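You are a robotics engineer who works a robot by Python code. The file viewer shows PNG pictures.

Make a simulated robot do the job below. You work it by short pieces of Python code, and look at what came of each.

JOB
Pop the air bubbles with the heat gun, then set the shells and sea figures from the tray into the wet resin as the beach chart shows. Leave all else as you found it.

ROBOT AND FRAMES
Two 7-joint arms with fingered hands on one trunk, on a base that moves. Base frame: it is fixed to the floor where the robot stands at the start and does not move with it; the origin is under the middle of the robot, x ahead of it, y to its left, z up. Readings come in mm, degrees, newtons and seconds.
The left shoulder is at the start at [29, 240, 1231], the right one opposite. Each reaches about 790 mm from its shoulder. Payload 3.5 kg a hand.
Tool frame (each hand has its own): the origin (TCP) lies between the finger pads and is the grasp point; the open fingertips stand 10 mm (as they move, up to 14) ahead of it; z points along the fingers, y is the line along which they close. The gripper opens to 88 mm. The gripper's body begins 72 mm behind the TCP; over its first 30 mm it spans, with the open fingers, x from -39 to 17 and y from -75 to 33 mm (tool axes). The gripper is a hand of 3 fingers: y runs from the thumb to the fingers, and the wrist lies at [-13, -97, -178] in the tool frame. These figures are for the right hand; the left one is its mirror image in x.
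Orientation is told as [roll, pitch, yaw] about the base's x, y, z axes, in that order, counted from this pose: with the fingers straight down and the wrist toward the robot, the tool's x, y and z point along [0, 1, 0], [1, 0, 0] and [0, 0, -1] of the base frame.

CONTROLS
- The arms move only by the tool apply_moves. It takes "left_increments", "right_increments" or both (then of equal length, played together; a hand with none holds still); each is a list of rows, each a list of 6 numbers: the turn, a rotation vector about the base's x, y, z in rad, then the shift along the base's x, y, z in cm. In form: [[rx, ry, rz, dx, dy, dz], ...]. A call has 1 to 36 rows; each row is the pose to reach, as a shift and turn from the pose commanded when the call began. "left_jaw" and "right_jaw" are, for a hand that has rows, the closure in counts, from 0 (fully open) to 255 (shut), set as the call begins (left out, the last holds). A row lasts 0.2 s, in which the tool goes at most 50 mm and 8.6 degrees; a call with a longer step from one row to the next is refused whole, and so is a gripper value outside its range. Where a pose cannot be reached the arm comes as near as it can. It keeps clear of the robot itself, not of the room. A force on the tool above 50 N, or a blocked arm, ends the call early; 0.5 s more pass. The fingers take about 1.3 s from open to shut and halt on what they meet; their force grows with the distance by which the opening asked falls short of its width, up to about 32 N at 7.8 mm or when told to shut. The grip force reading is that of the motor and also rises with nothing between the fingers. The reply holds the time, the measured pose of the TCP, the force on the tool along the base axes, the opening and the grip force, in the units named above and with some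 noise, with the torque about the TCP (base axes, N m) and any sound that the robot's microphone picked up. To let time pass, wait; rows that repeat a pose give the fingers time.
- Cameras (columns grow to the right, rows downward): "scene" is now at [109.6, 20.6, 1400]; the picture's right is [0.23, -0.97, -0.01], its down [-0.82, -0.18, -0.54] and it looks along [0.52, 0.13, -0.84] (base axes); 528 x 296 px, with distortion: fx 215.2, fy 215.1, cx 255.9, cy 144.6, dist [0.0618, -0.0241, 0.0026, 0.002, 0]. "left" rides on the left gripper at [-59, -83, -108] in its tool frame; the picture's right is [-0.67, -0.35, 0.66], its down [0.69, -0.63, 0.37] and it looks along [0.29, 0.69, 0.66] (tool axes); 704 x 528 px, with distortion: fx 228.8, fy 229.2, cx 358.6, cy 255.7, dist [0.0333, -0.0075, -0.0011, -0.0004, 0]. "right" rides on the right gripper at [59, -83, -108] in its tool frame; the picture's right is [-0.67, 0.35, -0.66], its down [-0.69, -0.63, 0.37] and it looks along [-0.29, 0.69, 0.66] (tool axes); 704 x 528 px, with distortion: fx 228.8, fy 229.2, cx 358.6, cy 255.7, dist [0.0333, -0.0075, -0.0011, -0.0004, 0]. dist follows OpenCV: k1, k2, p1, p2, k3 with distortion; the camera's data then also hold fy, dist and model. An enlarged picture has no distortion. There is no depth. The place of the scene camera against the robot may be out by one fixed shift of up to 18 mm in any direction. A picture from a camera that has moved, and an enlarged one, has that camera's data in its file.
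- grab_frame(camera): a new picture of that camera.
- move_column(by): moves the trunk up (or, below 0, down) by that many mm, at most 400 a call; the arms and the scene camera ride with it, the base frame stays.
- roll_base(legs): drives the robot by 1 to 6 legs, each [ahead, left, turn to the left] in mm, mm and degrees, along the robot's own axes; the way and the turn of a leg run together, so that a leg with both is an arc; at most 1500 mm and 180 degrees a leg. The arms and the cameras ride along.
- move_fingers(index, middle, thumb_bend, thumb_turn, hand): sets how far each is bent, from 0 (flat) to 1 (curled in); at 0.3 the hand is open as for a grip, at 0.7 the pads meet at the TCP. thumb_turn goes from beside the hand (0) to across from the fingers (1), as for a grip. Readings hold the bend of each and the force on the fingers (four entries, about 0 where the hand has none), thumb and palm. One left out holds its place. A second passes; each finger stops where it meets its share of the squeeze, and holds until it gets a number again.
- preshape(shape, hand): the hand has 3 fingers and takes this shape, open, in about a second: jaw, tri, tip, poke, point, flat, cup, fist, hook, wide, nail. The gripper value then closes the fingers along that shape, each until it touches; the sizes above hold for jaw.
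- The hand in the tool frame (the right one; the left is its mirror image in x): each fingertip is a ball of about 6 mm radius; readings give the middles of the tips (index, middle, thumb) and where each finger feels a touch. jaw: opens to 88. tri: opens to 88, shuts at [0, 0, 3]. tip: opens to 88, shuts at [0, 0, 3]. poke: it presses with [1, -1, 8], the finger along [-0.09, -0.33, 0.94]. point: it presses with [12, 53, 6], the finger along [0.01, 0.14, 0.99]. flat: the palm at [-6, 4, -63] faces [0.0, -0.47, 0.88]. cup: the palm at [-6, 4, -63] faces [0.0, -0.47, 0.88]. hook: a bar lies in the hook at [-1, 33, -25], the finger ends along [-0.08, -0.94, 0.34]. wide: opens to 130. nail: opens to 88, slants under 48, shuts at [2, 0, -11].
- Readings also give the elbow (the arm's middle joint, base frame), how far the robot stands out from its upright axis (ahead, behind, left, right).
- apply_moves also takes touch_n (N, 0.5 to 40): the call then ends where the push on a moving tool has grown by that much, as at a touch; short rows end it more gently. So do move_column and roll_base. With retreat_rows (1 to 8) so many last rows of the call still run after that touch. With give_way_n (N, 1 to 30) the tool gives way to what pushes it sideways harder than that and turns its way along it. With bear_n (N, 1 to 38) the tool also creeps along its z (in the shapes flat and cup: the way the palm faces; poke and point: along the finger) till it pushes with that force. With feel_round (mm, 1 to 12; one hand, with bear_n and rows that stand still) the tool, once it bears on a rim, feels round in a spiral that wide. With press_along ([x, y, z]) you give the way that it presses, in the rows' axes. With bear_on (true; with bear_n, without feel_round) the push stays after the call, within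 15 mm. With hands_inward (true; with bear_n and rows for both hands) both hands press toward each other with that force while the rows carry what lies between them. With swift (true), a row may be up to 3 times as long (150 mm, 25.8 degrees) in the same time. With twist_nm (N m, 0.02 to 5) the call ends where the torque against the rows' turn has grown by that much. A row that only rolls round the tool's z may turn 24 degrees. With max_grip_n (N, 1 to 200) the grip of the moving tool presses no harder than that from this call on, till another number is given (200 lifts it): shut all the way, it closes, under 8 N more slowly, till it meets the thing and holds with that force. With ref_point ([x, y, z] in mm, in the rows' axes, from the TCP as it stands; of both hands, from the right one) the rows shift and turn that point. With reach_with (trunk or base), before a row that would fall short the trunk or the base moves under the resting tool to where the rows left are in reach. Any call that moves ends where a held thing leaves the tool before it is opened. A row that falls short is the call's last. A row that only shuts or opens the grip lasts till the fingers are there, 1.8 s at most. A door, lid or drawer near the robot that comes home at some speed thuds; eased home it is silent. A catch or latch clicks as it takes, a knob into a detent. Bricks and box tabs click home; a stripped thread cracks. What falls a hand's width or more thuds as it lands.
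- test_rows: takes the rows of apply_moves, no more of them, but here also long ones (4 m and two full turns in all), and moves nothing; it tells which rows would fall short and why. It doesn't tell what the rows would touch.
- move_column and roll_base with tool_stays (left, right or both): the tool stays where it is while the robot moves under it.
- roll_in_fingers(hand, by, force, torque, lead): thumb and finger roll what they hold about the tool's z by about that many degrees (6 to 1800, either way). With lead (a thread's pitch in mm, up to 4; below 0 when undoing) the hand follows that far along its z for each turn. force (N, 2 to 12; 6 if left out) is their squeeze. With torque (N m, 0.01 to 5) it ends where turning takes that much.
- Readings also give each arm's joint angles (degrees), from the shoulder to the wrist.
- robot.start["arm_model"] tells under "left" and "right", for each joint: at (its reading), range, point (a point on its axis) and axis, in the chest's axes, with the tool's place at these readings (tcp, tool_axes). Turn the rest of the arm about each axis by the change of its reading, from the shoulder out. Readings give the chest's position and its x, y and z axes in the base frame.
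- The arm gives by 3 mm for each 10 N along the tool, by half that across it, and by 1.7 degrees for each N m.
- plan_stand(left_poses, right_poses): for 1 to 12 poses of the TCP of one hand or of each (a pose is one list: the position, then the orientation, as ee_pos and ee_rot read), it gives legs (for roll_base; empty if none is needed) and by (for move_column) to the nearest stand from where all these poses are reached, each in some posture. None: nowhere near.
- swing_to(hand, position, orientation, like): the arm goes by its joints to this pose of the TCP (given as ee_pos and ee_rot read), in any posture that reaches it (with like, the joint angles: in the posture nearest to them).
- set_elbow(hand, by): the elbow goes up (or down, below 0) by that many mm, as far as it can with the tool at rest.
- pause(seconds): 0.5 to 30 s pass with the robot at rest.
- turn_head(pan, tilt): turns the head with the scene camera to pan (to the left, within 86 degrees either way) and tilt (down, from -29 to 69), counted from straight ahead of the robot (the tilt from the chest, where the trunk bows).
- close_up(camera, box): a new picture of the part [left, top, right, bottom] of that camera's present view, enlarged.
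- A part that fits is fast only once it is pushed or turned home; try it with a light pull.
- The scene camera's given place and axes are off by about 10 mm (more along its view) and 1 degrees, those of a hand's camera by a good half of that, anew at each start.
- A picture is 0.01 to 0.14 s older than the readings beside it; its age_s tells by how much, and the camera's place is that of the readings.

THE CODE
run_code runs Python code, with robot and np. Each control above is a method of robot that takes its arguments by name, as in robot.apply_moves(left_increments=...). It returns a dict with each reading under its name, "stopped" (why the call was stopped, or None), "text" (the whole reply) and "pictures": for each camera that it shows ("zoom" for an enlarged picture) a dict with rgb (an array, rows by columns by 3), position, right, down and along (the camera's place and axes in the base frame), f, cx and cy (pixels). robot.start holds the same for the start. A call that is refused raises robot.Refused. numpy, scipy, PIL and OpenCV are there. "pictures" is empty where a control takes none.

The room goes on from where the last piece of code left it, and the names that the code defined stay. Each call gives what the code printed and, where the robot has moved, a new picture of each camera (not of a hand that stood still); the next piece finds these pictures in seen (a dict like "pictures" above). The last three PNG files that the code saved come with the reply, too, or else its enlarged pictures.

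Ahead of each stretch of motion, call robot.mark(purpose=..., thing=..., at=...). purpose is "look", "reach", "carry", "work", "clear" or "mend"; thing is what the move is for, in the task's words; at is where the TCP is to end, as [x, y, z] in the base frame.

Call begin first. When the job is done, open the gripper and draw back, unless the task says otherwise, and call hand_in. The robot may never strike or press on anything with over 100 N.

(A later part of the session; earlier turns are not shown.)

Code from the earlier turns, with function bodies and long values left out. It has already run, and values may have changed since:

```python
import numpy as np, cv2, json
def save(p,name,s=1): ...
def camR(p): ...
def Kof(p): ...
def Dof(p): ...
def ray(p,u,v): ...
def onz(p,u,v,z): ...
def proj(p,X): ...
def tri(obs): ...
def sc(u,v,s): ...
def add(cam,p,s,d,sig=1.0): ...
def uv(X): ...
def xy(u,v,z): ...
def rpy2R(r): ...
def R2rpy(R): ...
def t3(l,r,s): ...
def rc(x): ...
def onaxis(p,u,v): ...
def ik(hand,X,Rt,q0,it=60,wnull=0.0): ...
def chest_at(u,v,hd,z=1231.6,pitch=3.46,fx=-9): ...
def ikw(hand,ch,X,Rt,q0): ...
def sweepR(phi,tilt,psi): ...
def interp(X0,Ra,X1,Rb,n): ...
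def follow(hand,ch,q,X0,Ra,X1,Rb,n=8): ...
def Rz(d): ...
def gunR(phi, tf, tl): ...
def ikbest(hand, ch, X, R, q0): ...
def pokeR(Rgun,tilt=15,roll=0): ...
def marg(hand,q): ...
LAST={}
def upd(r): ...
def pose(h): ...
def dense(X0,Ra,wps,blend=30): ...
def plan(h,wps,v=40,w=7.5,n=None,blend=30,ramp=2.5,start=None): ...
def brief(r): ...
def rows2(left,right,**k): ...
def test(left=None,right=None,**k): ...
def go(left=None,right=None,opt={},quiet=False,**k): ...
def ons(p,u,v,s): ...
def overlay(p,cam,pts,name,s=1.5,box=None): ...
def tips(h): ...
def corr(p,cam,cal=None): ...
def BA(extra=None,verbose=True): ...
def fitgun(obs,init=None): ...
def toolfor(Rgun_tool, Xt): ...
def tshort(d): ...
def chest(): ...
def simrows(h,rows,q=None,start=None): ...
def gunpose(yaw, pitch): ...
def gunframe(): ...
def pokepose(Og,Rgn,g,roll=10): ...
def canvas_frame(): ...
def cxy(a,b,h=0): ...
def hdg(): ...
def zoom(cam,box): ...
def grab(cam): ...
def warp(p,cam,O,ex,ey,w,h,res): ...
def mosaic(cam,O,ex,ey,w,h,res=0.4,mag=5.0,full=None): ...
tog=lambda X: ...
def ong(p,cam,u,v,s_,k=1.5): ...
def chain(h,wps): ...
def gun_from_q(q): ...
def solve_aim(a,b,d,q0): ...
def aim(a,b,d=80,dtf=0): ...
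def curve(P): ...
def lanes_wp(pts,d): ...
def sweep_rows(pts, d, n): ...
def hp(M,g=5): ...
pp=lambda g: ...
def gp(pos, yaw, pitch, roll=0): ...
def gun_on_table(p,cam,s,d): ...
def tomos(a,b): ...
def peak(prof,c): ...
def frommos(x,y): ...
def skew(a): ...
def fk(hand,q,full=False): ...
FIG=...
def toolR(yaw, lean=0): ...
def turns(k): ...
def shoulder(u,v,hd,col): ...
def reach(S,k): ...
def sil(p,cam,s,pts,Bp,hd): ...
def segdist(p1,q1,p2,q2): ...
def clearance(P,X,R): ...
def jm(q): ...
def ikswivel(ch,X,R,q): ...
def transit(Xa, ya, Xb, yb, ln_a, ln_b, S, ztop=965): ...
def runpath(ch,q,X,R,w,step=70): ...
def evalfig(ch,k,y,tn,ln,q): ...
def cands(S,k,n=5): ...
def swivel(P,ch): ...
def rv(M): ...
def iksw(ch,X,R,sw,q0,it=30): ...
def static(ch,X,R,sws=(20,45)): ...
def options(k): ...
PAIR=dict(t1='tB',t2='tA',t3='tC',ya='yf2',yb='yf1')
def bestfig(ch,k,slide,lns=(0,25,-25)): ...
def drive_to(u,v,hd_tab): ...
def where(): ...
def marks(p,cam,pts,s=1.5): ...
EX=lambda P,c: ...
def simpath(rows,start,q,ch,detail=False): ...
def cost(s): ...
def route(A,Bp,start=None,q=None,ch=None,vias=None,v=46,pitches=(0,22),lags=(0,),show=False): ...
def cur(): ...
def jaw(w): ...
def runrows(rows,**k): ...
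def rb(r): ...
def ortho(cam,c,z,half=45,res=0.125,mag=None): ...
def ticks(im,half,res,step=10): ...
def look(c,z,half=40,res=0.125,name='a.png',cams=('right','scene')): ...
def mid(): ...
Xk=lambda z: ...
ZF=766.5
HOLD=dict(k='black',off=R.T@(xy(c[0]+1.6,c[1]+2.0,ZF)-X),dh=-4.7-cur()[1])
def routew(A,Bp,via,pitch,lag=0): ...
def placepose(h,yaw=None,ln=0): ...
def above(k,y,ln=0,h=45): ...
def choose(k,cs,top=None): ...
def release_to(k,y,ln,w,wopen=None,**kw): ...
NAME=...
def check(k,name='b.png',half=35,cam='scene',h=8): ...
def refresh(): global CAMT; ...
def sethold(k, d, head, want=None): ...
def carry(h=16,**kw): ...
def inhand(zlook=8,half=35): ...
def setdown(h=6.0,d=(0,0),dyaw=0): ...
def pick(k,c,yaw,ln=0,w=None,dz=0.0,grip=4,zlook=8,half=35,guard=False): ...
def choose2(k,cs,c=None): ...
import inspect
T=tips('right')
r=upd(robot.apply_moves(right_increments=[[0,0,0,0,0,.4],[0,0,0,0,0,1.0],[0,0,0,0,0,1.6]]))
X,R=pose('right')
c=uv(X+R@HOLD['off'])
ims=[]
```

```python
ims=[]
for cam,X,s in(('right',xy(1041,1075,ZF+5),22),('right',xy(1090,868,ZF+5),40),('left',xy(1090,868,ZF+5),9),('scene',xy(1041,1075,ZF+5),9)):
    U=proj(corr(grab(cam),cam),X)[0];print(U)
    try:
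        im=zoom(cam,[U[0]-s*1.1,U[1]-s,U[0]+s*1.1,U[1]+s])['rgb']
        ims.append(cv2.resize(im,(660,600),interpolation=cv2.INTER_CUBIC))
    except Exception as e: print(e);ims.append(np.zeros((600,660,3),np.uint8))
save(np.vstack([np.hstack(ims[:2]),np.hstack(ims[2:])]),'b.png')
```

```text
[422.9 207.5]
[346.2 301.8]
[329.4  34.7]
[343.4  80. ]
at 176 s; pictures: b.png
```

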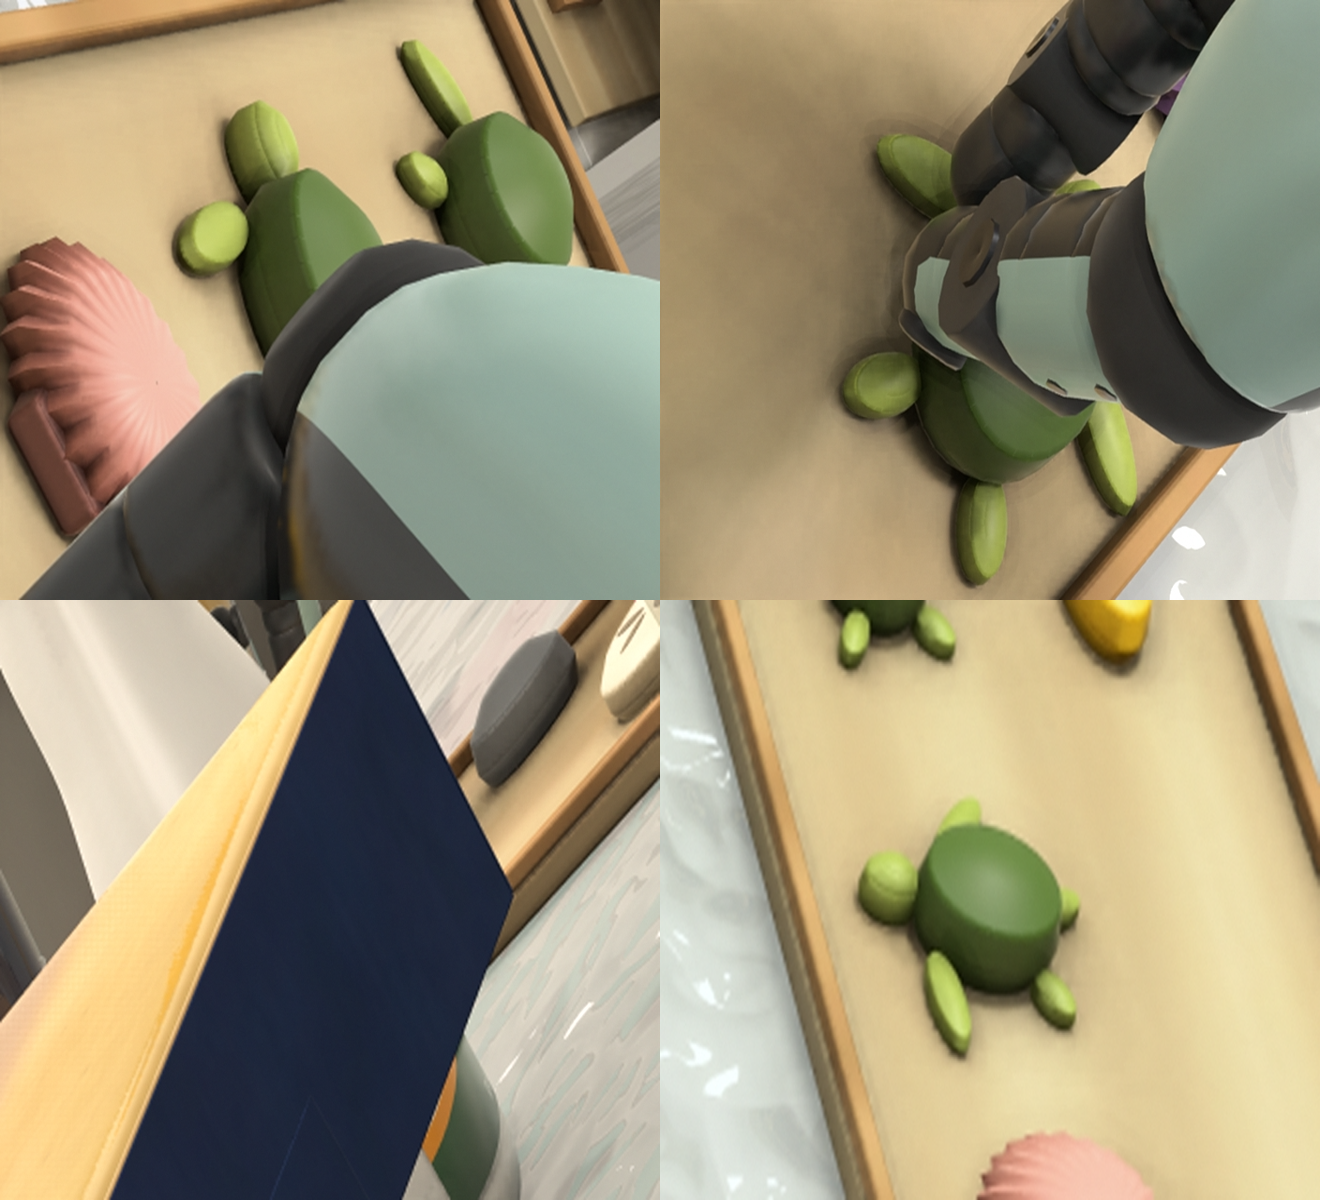

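```python
choose2('t3',[(-40,-10,0),(-40,-10,-12),(-40,-10,12),(-40,-10,-20),(-30,-10,0),(-30,-10,-12),(60,-10,0),(60,-10,15),(60,-10,25),(60,-10,-15),(50,-10,15)],c=(1087,872))
print(robot.start['arm_model']['right'].keys() if isinstance(robot.start['arm_model']['right'],dict) else '')
print([j['range'] for j in robot.start['arm_model']['right']['joints']] if 'joints' in robot.start['arm_model']['right'] else robot.start['arm_model']['right'])
```

```text
(-40, -50, 0) 62 in {'err': 0.3, 'cl': (1000000000,), 'jm': (33, 4), 'dq': 12, 'sw': 32, 'j6': 66, 'n': 11} [ 19.  39.  25.  64.  29. -74.  56.] 
      out {'err': 6.7, 'cl': (38, 'fore', 'sprayhead'), 'jm': (3, 2), 'dq': 12, 'sw': 2, 'j6': 77, 'n': 22}
(-40, -50, -12) 78 in {'err': 0.3, 'cl': (1000000000,), 'jm': (33, 4), 'dq': 11, 'sw': 31, 'j6': 64, 'n': 11} [ 15.  39.  30.  65.  38. -66.  51.] 
      out {'err': 0.3, 'cl': (15, 'upper', 'cupT'), 'jm': (3, 2), 'dq': 16, 'sw': 0, 'j6': 69, 'n': 22}
(-40, -50, 12) 114 in {'err': 0.1, 'cl': (1000000000,), 'jm': (34, 4), 'dq': 13, 'sw': 32, 'j6': 67, 'n': 11} [ 24.  39.  20.  60.  21. -80.  58.] 
      out {'err': 16.9, 'cl': (23, 'fore', 'sprayhead'), 'jm': (3, 2), 'dq': 16, 'sw': 3, 'j6': 84, 'n': 21}
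(-40, -50, -20) 86 in {'err': 0.2, 'cl': (1000000000,), 'jm': (32, 4), 'dq': 10, 'sw': 31, 'j6': 60, 'n': 12} [ 13.  38.  33.  65.  44. -60.  46.] 
      out {'err': 0.3, 'cl': (1, 'upper', 'cupT'), 'jm': (8, 2), 'dq': 10, 'sw': 7, 'j6': 63, 'n': 22}
(-30, -40, 0) 55 in {'err': 0.3, 'cl': (1000000000,), 'jm': (33, 4), 'dq': 12, 'sw': 35, 'j6': 66, 'n': 10} [ 17.  41.  24.  64.  36. -69.  43.] 
      out {'err': 0.3, 'cl': (30, 'upper', 'cup'), 'jm': (3, 2), 'dq': 15, 'sw': 1, 'j6': 72, 'n': 22}
(-30, -40, -12) 83 in {'err': 0.2, 'cl': (1000000000,), 'jm': (33, 4), 'dq': 11, 'sw': 35, 'j6': 62, 'n': 10} [ 14.  42.  29.  62.  48. -62.  36.] 
      out {'err': 0.3, 'cl': (8, 'upper', 'cupT'), 'jm': (3, 6), 'dq': 9, 'sw': 12, 'j6': 65, 'n': 22}
(60, 50, 0) 177 in {'err': 38.2, 'cl': (52, 'fore', 'towel'), 'jm': (6, 4), 'dq': 16, 'sw': 168, 'j6': 76, 'n': 8} [  40.   50.   66.   20.   54. -100.  -74.] 
      out {'err': 34.2, 'cl': (22, 'upper', 'cupT'), 'jm': (3, 2), 'dq': 17, 'sw': -15, 'j6': 102, 'n': 21}
(60, 50, 15) 14 in {'err': 0.3, 'cl': (1000000000,), 'jm': (3, 4), 'dq': 10, 'sw': 27, 'j6': 75, 'n': 8} [ 36.  54.  29.  15.  90. -81. -90.] 
      out {'err': 0.3, 'cl': (56, 'upper', 'cup'), 'jm': (14, 4), 'dq': 12, 'sw': 42, 'j6': 85, 'n': 22}
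(60, 50, 25) 14 in {'err': 0.2, 'cl': (1000000000,), 'jm': (31, 4), 'dq': 9, 'sw': 32, 'j6': 75, 'n': 9} [ 20.  47.  32.  43.  90. -75. -85.] 
      out {'err': 0.3, 'cl': (57, 'upper', 'cup'), 'jm': (28, 4), 'dq': 10, 'sw': 45, 'j6': 77, 'n': 22}
(60, 50, -15) 306 in {'err': 79.1, 'cl': (39, 'fore', 'towel'), 'jm': (9, 4), 'dq': 15, 'sw': 170, 'j6': 77, 'n': 8} [  38.   51.   66.   21.   56. -111.  -60.] 
      out {'err': 75.4, 'cl': (22, 'upper', 'cupT'), 'jm': (3, 2), 'dq': 20, 'sw': -20, 'j6': 110, 'n': 21}
(50, 40, 15) 15 in {'err': 0.2, 'cl': (1000000000,), 'jm': (25, 4), 'dq': 9, 'sw': 32, 'j6': 75, 'n': 7} [ 25.  50.  30.  37.  88. -76. -70.] 
      out {'err': 0.3, 'cl': (39, 'upper', 'cup'), 'jm': (29, 4), 'dq': 10, 'sw': 37, 'j6': 78, 'n': 21}
dict_keys(['at', 'range', 'point', 'axis', 'slides', 'tcp', 'tool_axes'])
{'at': [14.27, -3.76, -1.25, 130.22, 40.65, -130.1, 48.5], 'range': [[-66.0, 170.0], [-23.0, 147.0], [-147.0, 147.0], [2.0, 144.0], [-164.0, 164.0], [-164.0, 164.0], [-172.0, 172.0]], 'point': [[38.3, -172.8, 1.1], [43.2, -240.0, 1.7], [64.1, -233.3, -85.9], [140.9, -215.0, -283.5], [217.8, -209.4, -226.5], [332.3, -204.6, -69.4], [368.0, -204.7, -111.3]], 'axis': [[-0.0004, -0.9553, 0.2957], [-0.9688, -0.0729, -0.2368], [0.2316, 0.0739, -0.97], [0.1093, -0.9928, -0.0496], [0.5886, 0.0245, 0.808], [0.818, -0.5738, 0.0404], [0.649, -0.0002, -0.7608]], 'slides': [False, False, False, False, False, False, False], 'tcp': [439.7, -192.0, -241.1], 'tool_axes': [[0.0, 1.0, -0.0002], [0.9982, 0.0, 0.0604], [0.0604, -0.0002, -0.9982]]}
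at 176 s; pictures: none, as the robot has not moved
```

```python
R=toolR(61,21);X0,R0=pose('right');Xh=xy(1090.5,872.5,ZF+7.2)-R@np.array([0,-.5,3.])+[0,0,24]
robot.mark(purpose='mend',thing='turtle',at=[float(x) for x in Xh-[0,0,24]])
r=go(right=[(X0+[0,0,14],R0),(Xh,R)],v=14,w=8,blend=12,opt=dict(right_jaw=jaw(35)),quiet=True);rb(r)
look((1089.8,870.4),ZF+6,half=40)
```

```text
t 178.5 None tcp [1089.9  873.6  799.4] yaw,lean [60.8 17.1] F [-0.5, 0.0, 0.3] w 32.9 g 0.0 q [6, 47, 24, 66, 79, -48, -40] ff [0.1, 0.1, 0.0, 0.0, 0.1, 0.1] tips [-0.1, 23.2, 2.8] [-0.2, -24.1, 1.9]
at 179 s; pictures: scene, right, a.png
```

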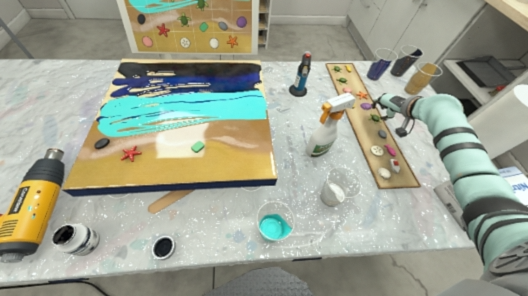

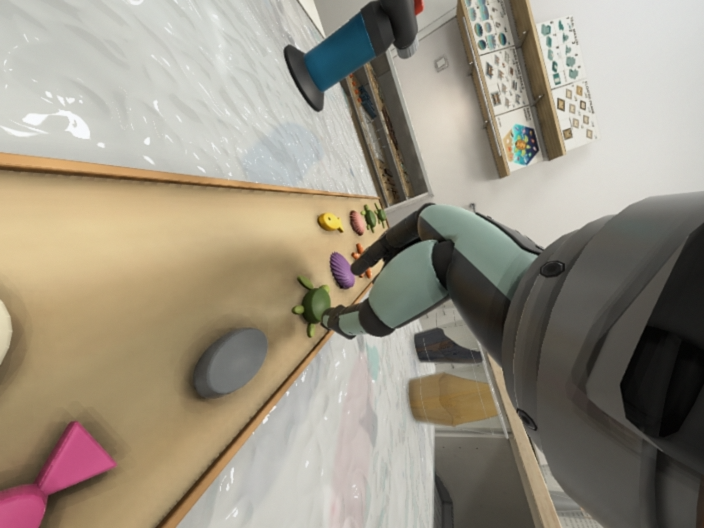

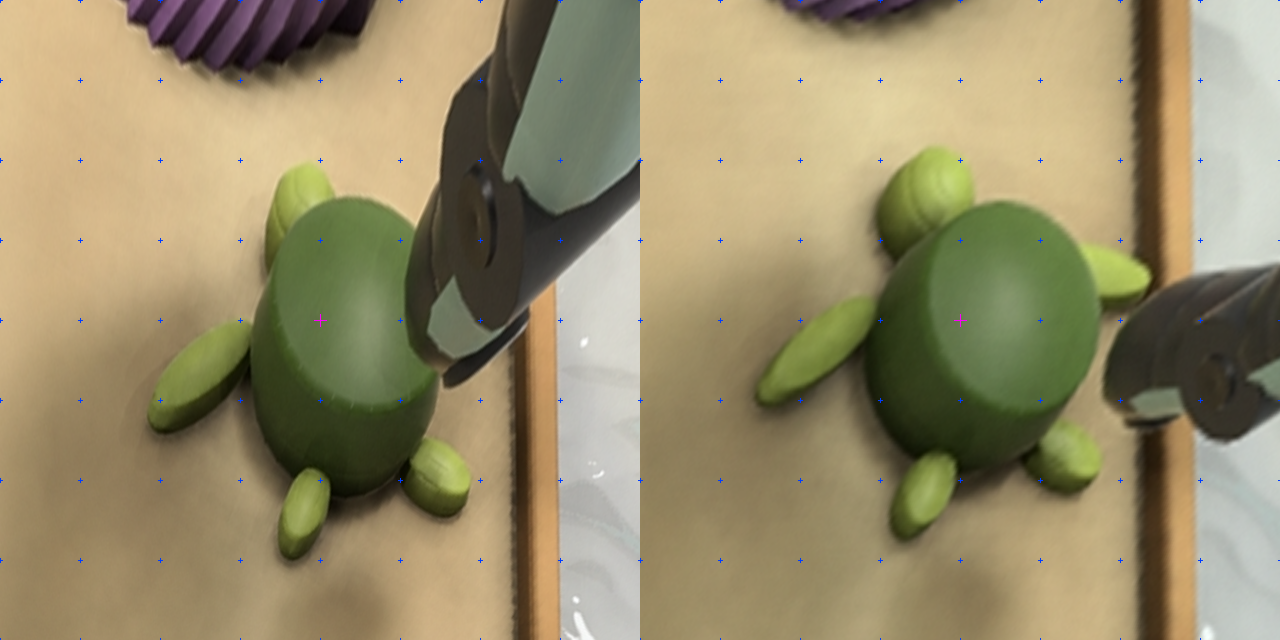

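```python
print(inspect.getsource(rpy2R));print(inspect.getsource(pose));print(R0.round(2))
R0=np.array([[0,1,0],[1,0,0],[0,0,-1.]])
import types,builtins
used=set()
for k,f_ in list(globals().items()):
    if isinstance(f_,types.FunctionType) and f_.__globals__ is globals():
        def names(co):
            import dis
            s=set(i.argval for i in dis.get_instructions(co) if i.opname=='LOAD_GLOBAL')
            for c_ in co.co_consts:
                if isinstance(c_,types.CodeType): s|=names(c_)
            return s
        used|=names(f_.__code__)
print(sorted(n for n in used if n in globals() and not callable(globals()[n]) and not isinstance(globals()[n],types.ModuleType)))
print(cur(),LAST['right_ee_rot'])
look((1093,871),ZF+6,half=40)
```

```text
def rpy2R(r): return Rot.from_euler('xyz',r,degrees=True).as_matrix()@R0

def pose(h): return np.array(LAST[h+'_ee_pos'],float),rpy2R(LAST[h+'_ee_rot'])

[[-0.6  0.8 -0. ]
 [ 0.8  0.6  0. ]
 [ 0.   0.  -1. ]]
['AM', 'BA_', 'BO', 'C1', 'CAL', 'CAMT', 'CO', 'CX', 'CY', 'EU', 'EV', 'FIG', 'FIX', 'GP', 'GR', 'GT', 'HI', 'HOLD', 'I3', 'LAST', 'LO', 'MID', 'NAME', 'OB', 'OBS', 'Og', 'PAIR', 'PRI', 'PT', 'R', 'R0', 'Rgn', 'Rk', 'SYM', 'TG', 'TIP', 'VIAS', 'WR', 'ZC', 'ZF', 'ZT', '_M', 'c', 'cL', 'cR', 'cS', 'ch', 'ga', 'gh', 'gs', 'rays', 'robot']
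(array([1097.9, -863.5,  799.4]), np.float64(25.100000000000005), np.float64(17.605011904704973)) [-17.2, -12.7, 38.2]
at 179 s; pictures: a.png
```

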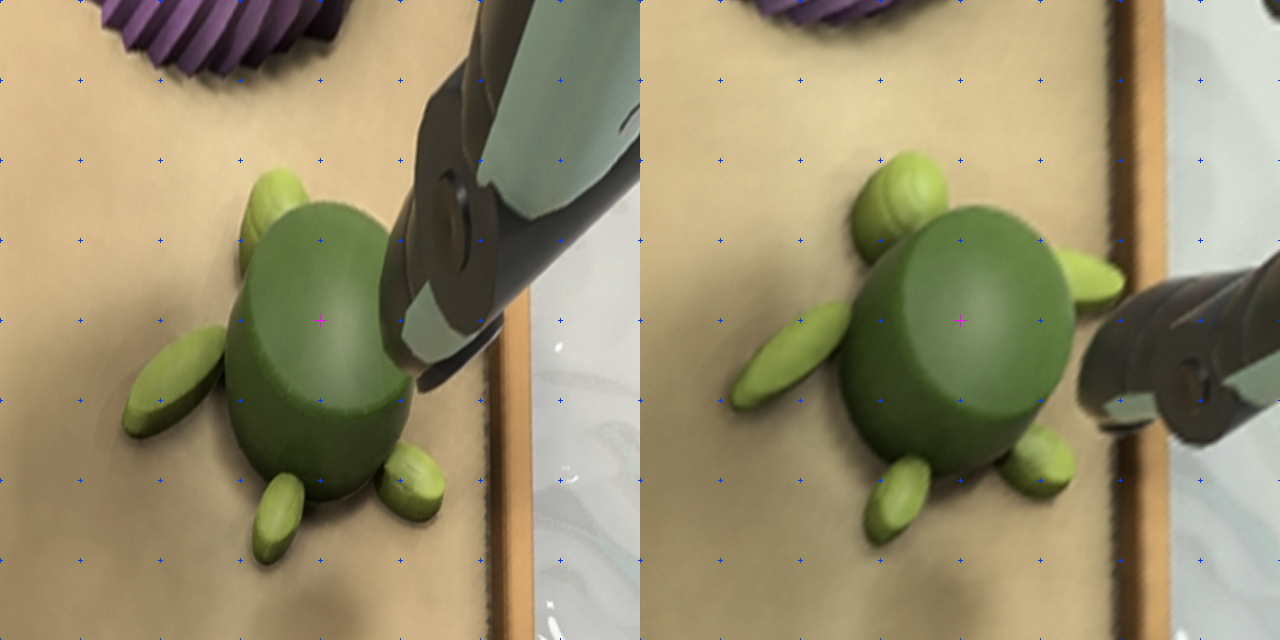

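```python
PAIR.update(t3='tA',t2='tC');FIG['t3']=(1094.3,871.3,104)
choose2('t3',[(-36,17,0),(-36,17,-10)])
look((1094.3,871.3),ZF+3,half=40)
```

```text
(-36, -19, 0) 20 in {'err': 0.2, 'cl': (1000000000,), 'jm': (51, 4), 'dq': 14, 'sw': 26, 'j6': 47, 'n': 11} [ 20.  37.  31.  63.  28. -72.  45.] 
      out {'err': 0.1, 'cl': (41, 'fore', 'sprayhead'), 'jm': (11, 2), 'dq': 10, 'sw': 12, 'j6': 75, 'n': 22}
(-36, -19, -10) 21 in {'err': 0.2, 'cl': (1000000000,), 'jm': (51, 4), 'dq': 13, 'sw': 29, 'j6': 47, 'n': 11} [ 16.  39.  32.  63.  39. -66.  43.] 
      out {'err': 0.0, 'cl': (35, 'upper', 'cup'), 'jm': (21, 2), 'dq': 9, 'sw': 26, 'j6': 69, 'n': 22}
at 179 s; pictures: a.png
```

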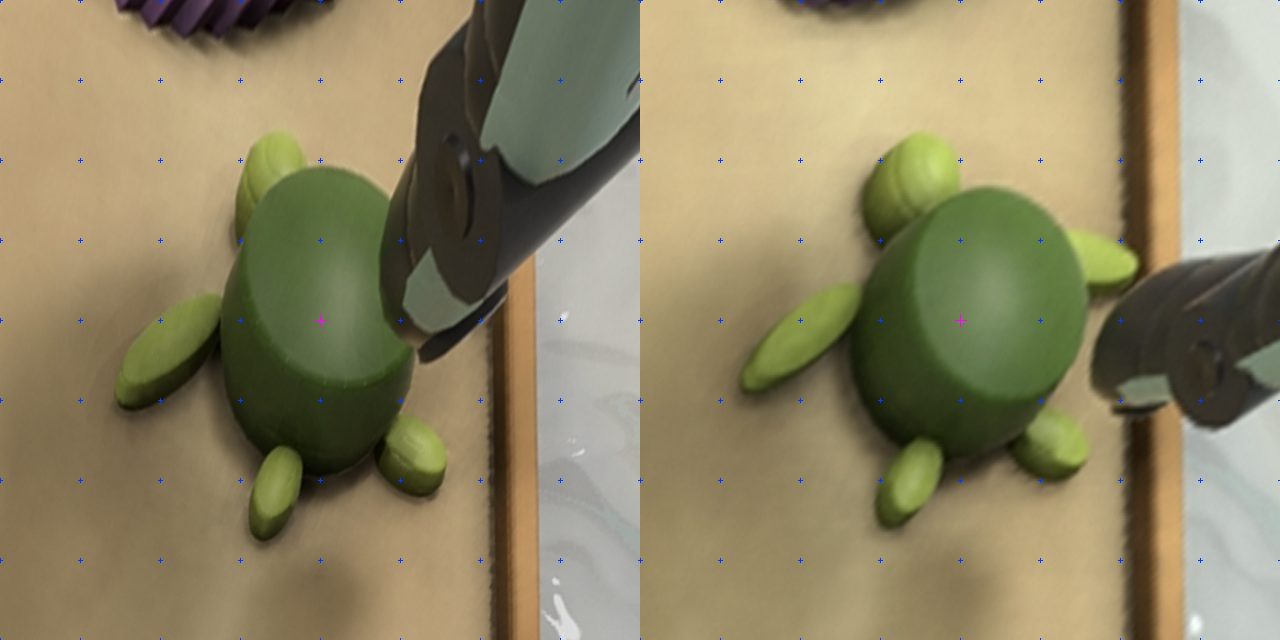

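```python
Rt=toolR(-35,0);Xh=xy(1092.1,871.6,ZF+7.2)-Rt@np.array([0,-.5,3.])+[0,0,16]
robot.mark(purpose='mend',thing='turtle',at=[float(x) for x in Xh-[0,0,16]])
Xn,Rn=pose('right')
r=go(right=[(Xh+[0,0,6],toolR(-28,2)),(Xh,Rt)],v=14,w=8.2,blend=5,opt=dict(right_jaw=jaw(35)),quiet=True);rb(r)
look((1092.1,871.6),ZF+4,half=40)
```

```text
t 180.9 None tcp [1091.6  870.   793. ] yaw,lean [-34.8  -0.4] F [0.6, -0.5, -0.7] w 32.9 g 0.1 q [19, 38, 32, 67, 32, -76, 46] ff [0.0, 0.0, 0.0, 0.1, 0.0, 0.0] tips [-0.1, 23.2, 2.8] [-0.2, -24.1, 1.9]
at 181 s; pictures: scene, right, a.png
```

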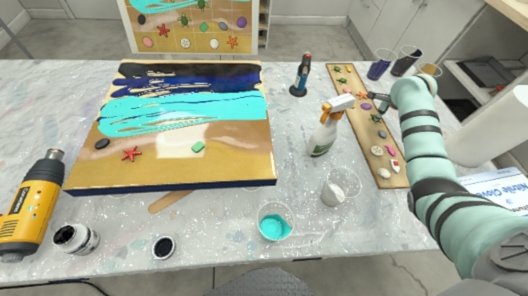

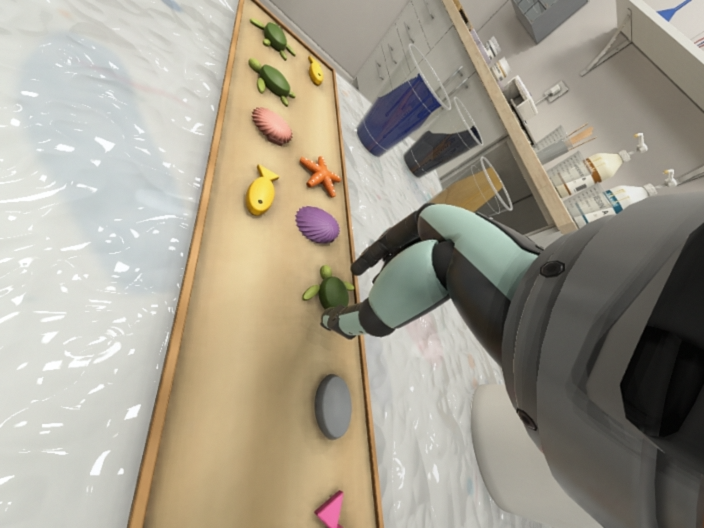

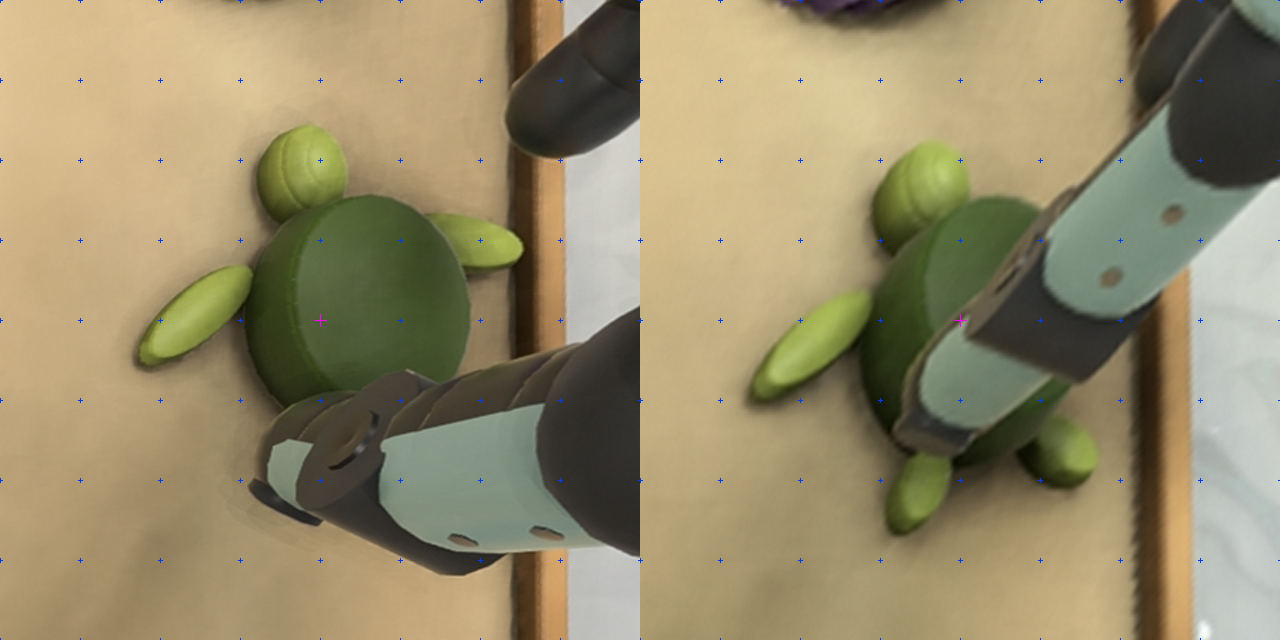

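```python
def pick(k,c,yaw,ln=0,w=None,dz=0.0,grip=4,zlook=8,half=35,guard=False,v=10):
    R=toolR(yaw,ln);mid_=np.array([0,-0.5,3.0]);zc=ZF+7.2+dz
    Xk=xy(c[0],c[1],zc)-R@mid_
    robot.mark(purpose='reach',thing=NAME[k],at=[float(x) for x in Xk])
    opt=dict(right_jaw=jaw(w)) if w else {}
    if guard: opt['touch_n']=3
    up=min(16,(pose('right')[0][2]-Xk[2])*.55)
    r=go(right=[(Xk+[0,0,up],R),(Xk,R)],v=(5 if guard else v),w=6,blend=10,ramp=(0 if guard else 3),opt=opt,quiet=True);rb(r)
    X,_=pose('right')
    if X[2]>Xk[2]+1.8 or max(r['right_finger forces'])>5: print('TOUCHED');look(c,ZF+zlook,half=half,res=half/320);return r
    dv=(Xk-X)/10*.5;dv[2]=min(dv[2],0)
    r=upd(robot.apply_moves(right_increments=[[0,0,0,*map(float,dv)]]*2,right_jaw=255,max_grip_n=grip));rb(r)
    for i in range(3):
        if min(r['right_finger forces'][0],r['right_finger forces'][4])>1.2: break
        r=upd(robot.pause(seconds=0.5));rb(r)
    X,R=pose('right');look(uv(X+R@np.array([0,-0.3,3.0]))[:2],ZF+zlook,half=half,res=half/320)
    return r
r=pick('t3',(1092.7,872.8),-35,dz=-0.5,zlook=4,v=7)
```

```text
t 182.3 None tcp [1094.4  873.2  776.6] yaw,lean [-35.3   0.3] F [-0.6, -0.5, 0.5] w 32.9 g 0.0 q [20, 37, 30, 64, 29, -72, 45] ff [0.1, 0.0, 0.1, 0.0, 0.1, 0.0] tips [-0.1, 23.2, 2.8] [-0.2, -24.1, 1.9]
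t 183.2 None tcp [1093.   873.6  776.8] yaw,lean [-35.3   0.3] F [-0.3, -0.2, 0.2] w 16.9 g 4.2 q [20, 38, 30, 64, 29, -72, 45] ff [2.3, 0.0, 0.0, 0.0, 1.9, 0.0] tips [0.6, 15.2, 3.5] [-0.4, -18.6, 3.4] right_touch: [[-0.8, 12.3, 6.8], -, [-2.7, -14.2, 4.2]]
at 183 s; pictures: scene, right, a.png
```

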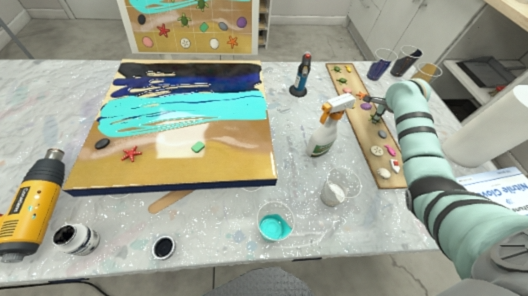

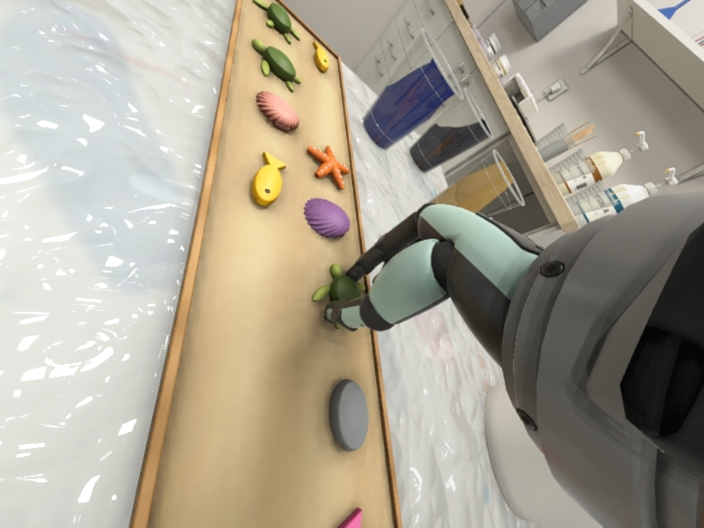

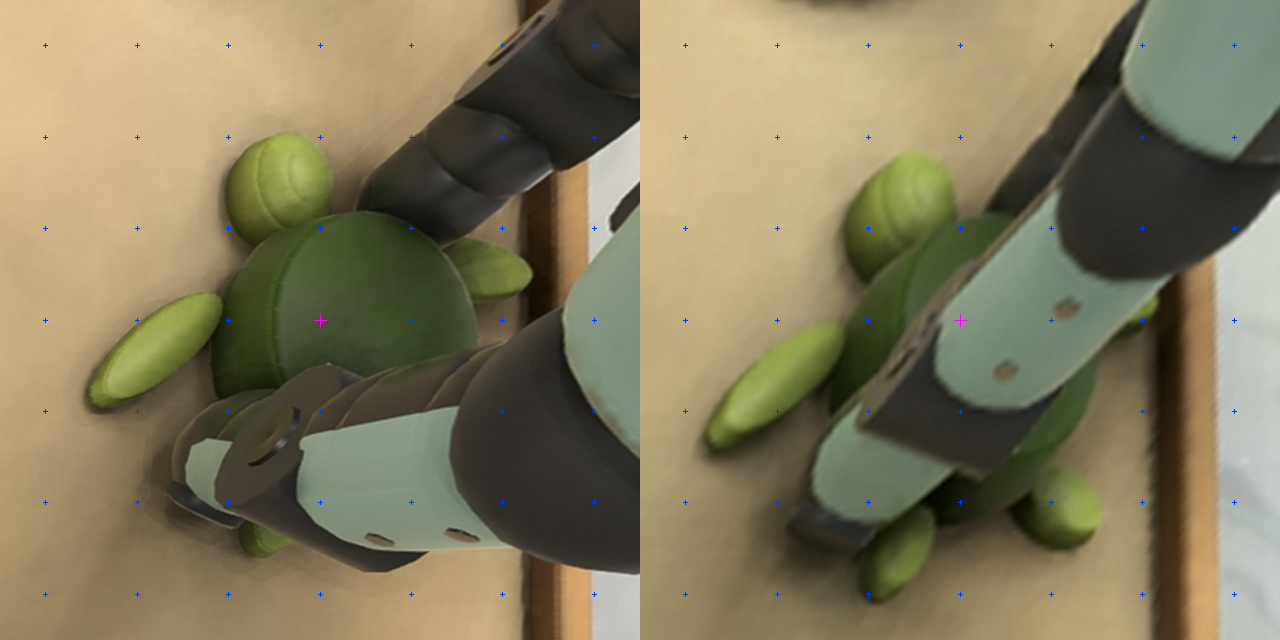

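```python
sethold('t3',(0.2,-3.0),106,want=-19)
r=carry()
inhand(4);check('t3',name='c.png',half=35);
```

```text
{'k': 't3', 'off': array([-1.9, -2.7, 10.3]), 'yaw': np.float64(-20.299999999999997), 'ln': np.float64(0.3000018276803925)}
20 {'err': np.float64(0.2), 'cl': (41, 'fore', 'sprayhead'), 'jm': (12, 2), 'dq': 10, 'sw': 13, 'j6': 75, 'n': 22} ((850, 880, 1015, 930), 0, -0.6)
t 189.0 None tcp [410.6 797.2 894.9] yaw,lean [-20.3   0.3] F [-0.6, 0.4, 0.2] w 16.9 g 4.2 q [70, -1, -37, 53, 43, -121, 125] ff [4.1, 0.0, 0.0, 0.0, 3.9, 0.0] tips [-0.2, 13.4, 4.1] [0.5, -16.1, 3.1] right_touch: [[0.5, 10.1, 3.8], -, [0.1, -11.8, 3.1]]
predicted [411.5 794.1 884.6] target [412.9 794.7 870. ]
at 189 s; pictures: scene, right, a.png, b.png, c.png
```

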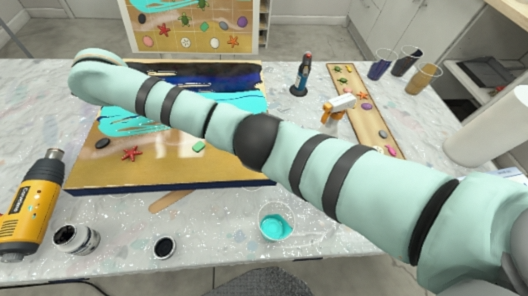

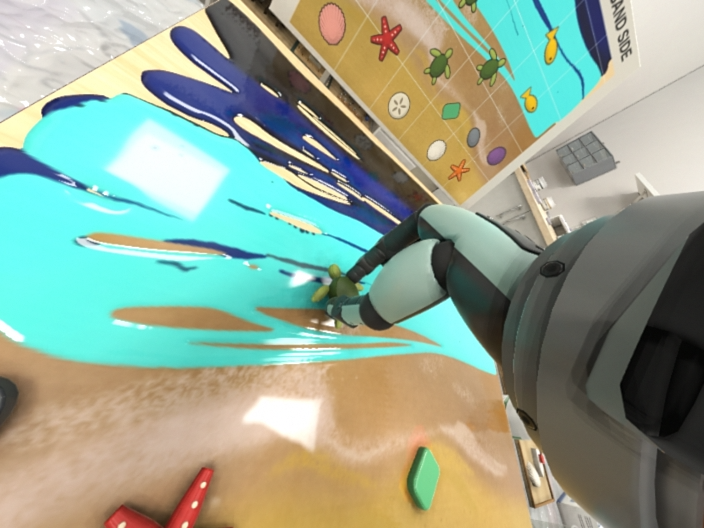

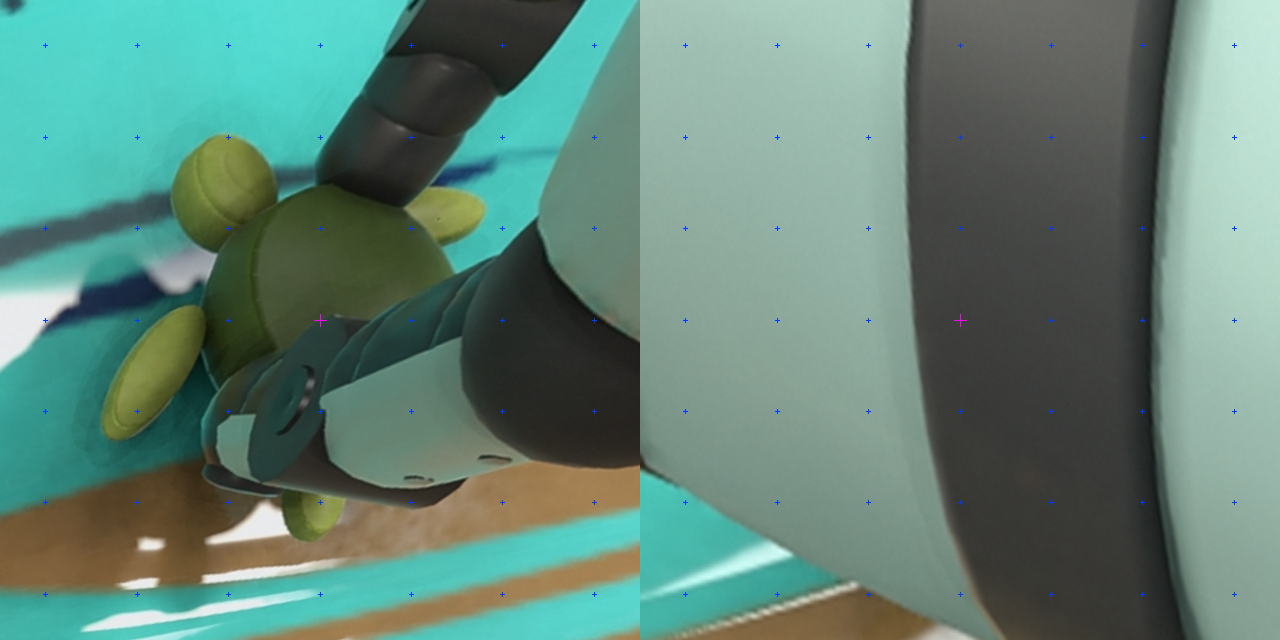

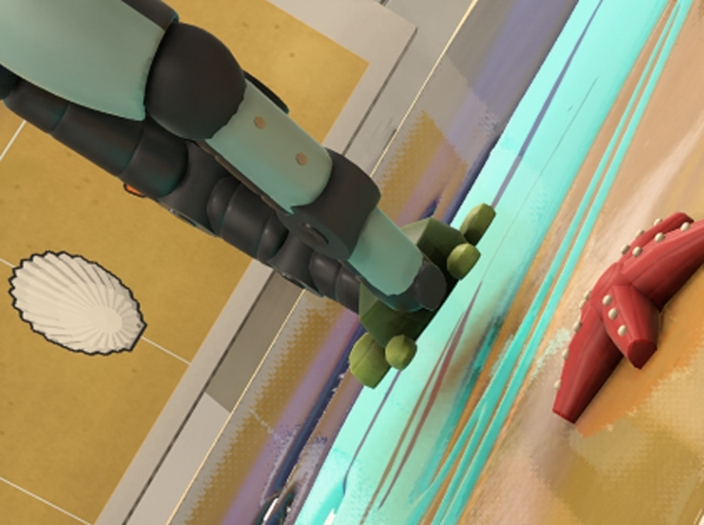

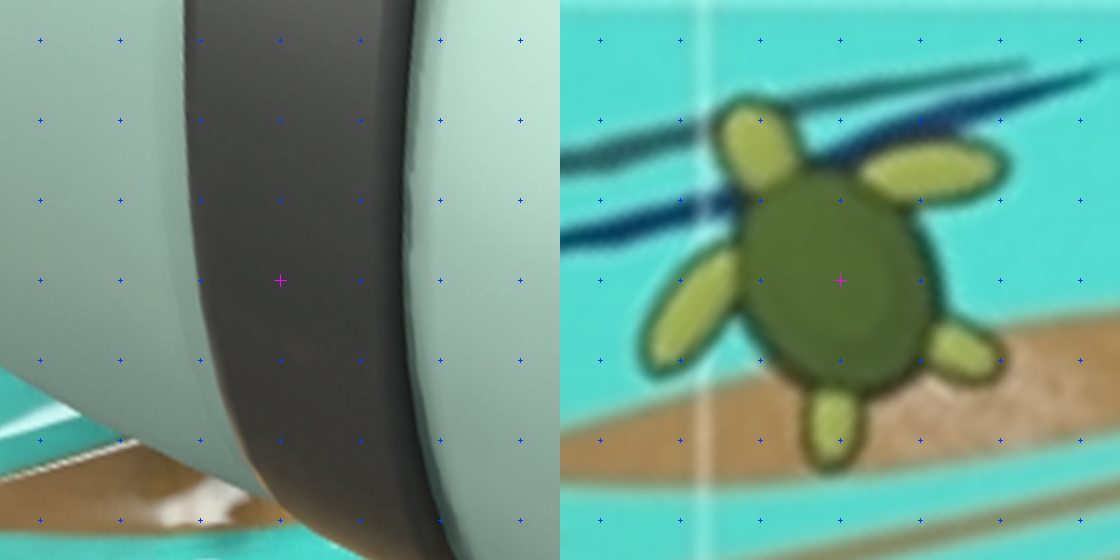

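```python
setdown(5.8,d=(0.3,2.0))
choose('grey',[(-5,67,0),(-5,67,10),(-95,67,0)])
r=release_to('grey',-5,0,42,wopen=32)
look(FIG['grey'][:2],ZF+4,half=40);check('t3',half=40,h=7);
```

```text
t 189.9 None tcp [412.5 799.5 886.5] yaw,lean [-20.3   0.3] F [-0.3, -0.1, 0.1] w 16.2 g 4.0 q [70, -1, -38, 52, 43, -118, 124] ff [4.0, 0.0, 0.0, 0.1, 3.7, 0.0] tips [-0.2, 13.4, 4.1] [0.5, -16.1, 3.1] right_touch: [[0.2, 10.9, 4.2], -, [-0.1, -12.3, 4.3]]
bottom at [413.4 796.4   6.2]
(-5, 62, 0) 42 in {'err': 0.3, 'cl': (45, 'fore', 'sprayhead'), 'jm': (15, 6), 'dq': 11, 'sw': 37, 'j6': 78, 'n': 21} at 0 42 ('palm', 'top') 
      out {'err': 0.3, 'cl': (29, 'upper', 'cup'), 'jm': (21, 4), 'dq': 8, 'sw': 41, 'j6': 75, 'n': 19}
(-5, 62, 10) 26 in {'err': 0.3, 'cl': (45, 'fore', 'sprayhead'), 'jm': (13, 6), 'dq': 11, 'sw': 45, 'j6': 75, 'n': 21} at 0 41 ('palm', 'top') 
      out {'err': 0.0, 'cl': (43, 'upper', 'cup'), 'jm': (17, 4), 'dq': 8, 'sw': 48, 'j6': 71, 'n': 19}
(-95, -28, 0) 120 in {'err': 0.3, 'cl': (36, 'fore', 'sprayhead'), 'jm': (3, 6), 'dq': 12, 'sw': 25, 'j6': 121, 'n': 21} at 0 42 ('palm', 'top') 
      out {'err': 0.2, 'cl': (10, 'fore', 'cupT'), 'jm': (3, 6), 'dq': 8, 'sw': -7, 'j6': 120, 'n': 19}
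t 191.4 None tcp [412.5 799.4 886.6] yaw,lean [-20.3   0.3] F [-0.1, 0.0, 0.1] w 30.6 g 0.1 q [70, -1, -38, 52, 43, -118, 124] ff [0.0, 0.0, 0.0, 0.1, 0.0, 0.1] tips [0.0, 21.8, 4.0] [-0.2, -22.2, 2.8]
14 {'err': np.float64(0.3), 'cl': (46, 'fore', 'sprayhead'), 'jm': (17, 6), 'dq': 11, 'sw': 36, 'j6': 78, 'n': 21} ((850, 880, 1015, 930), 0, -0.6)
t 196.5 None tcp [1091.8  801.2  811.4] yaw,lean [-4.8  0.1] F [-0.5, -0.2, 0.4] w 40.4 g 0.1 q [3, 39, 38, 83, 61, -80, 13] ff [0.0, 0.0, 0.0, 0.1, 0.1, 0.0] tips [-0.3, 27.2, 3.6] [0.2, -28.1, 3.2]
at 196 s; pictures: scene, right, a.png, b.png
```

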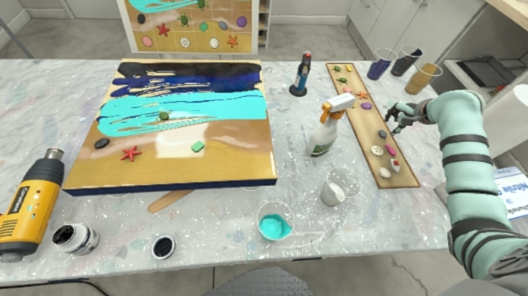

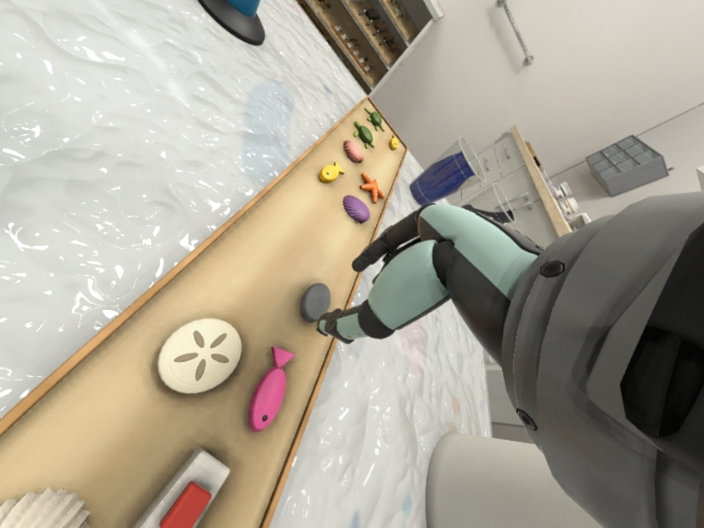

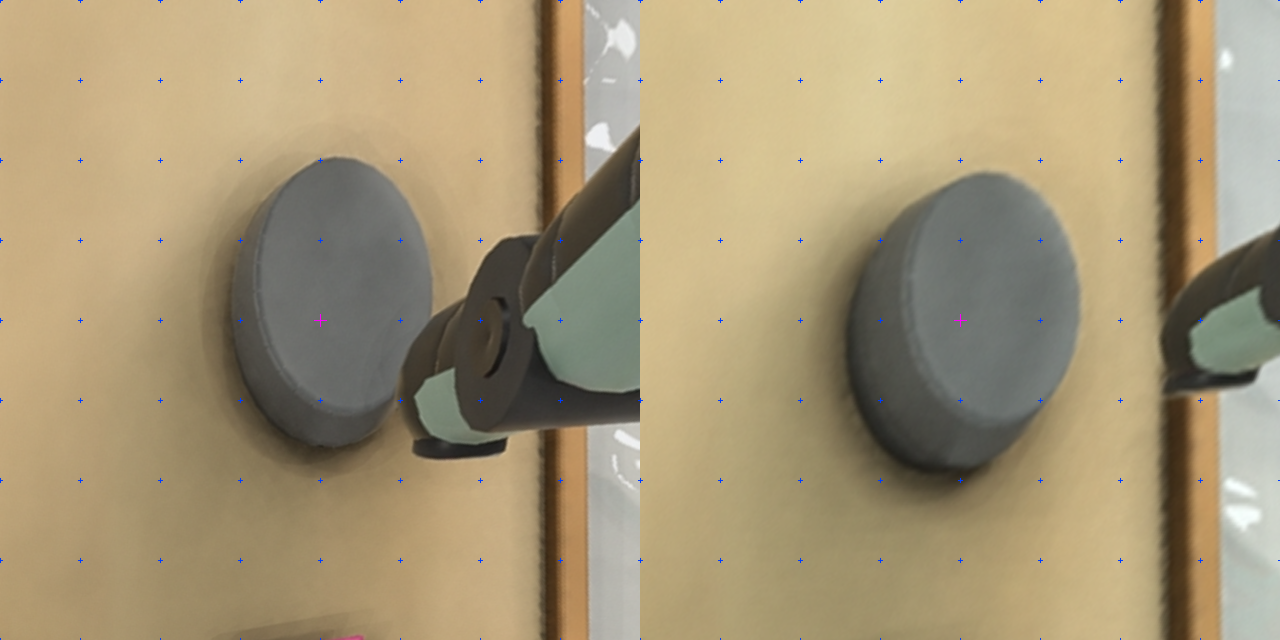

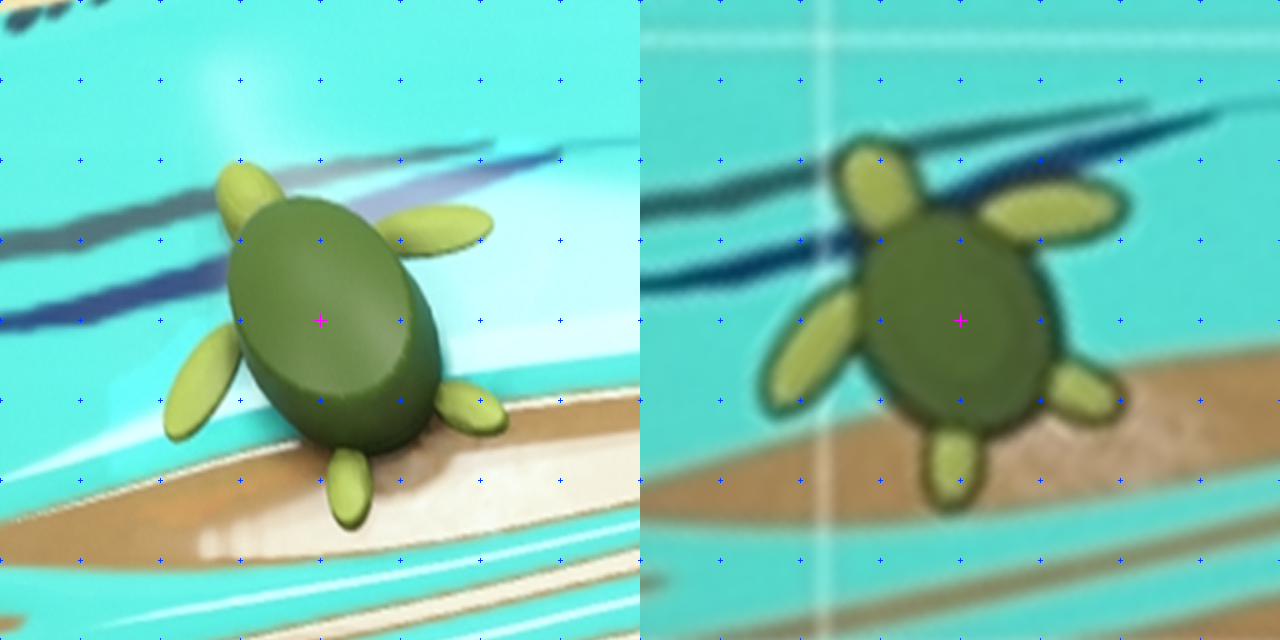

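```python
r=pick('grey',(1090.0,801.2),1,ln=8,w=44,dz=-0.3,zlook=4)
```

```text
t 198.1 None tcp [1088.1  801.   778.3] yaw,lean [1. 8.] F [0.7, -0.5, -1.0] w 42.4 g 0.1 q [2, 37, 34, 81, 54, -72, 4] ff [0.0, 0.1, 0.1, 0.1, 0.0, 0.0] tips [-0.3, 27.2, 3.6] [0.4, -29.6, 2.8]
TOUCHED
at 198 s; pictures: scene, right, a.png
```

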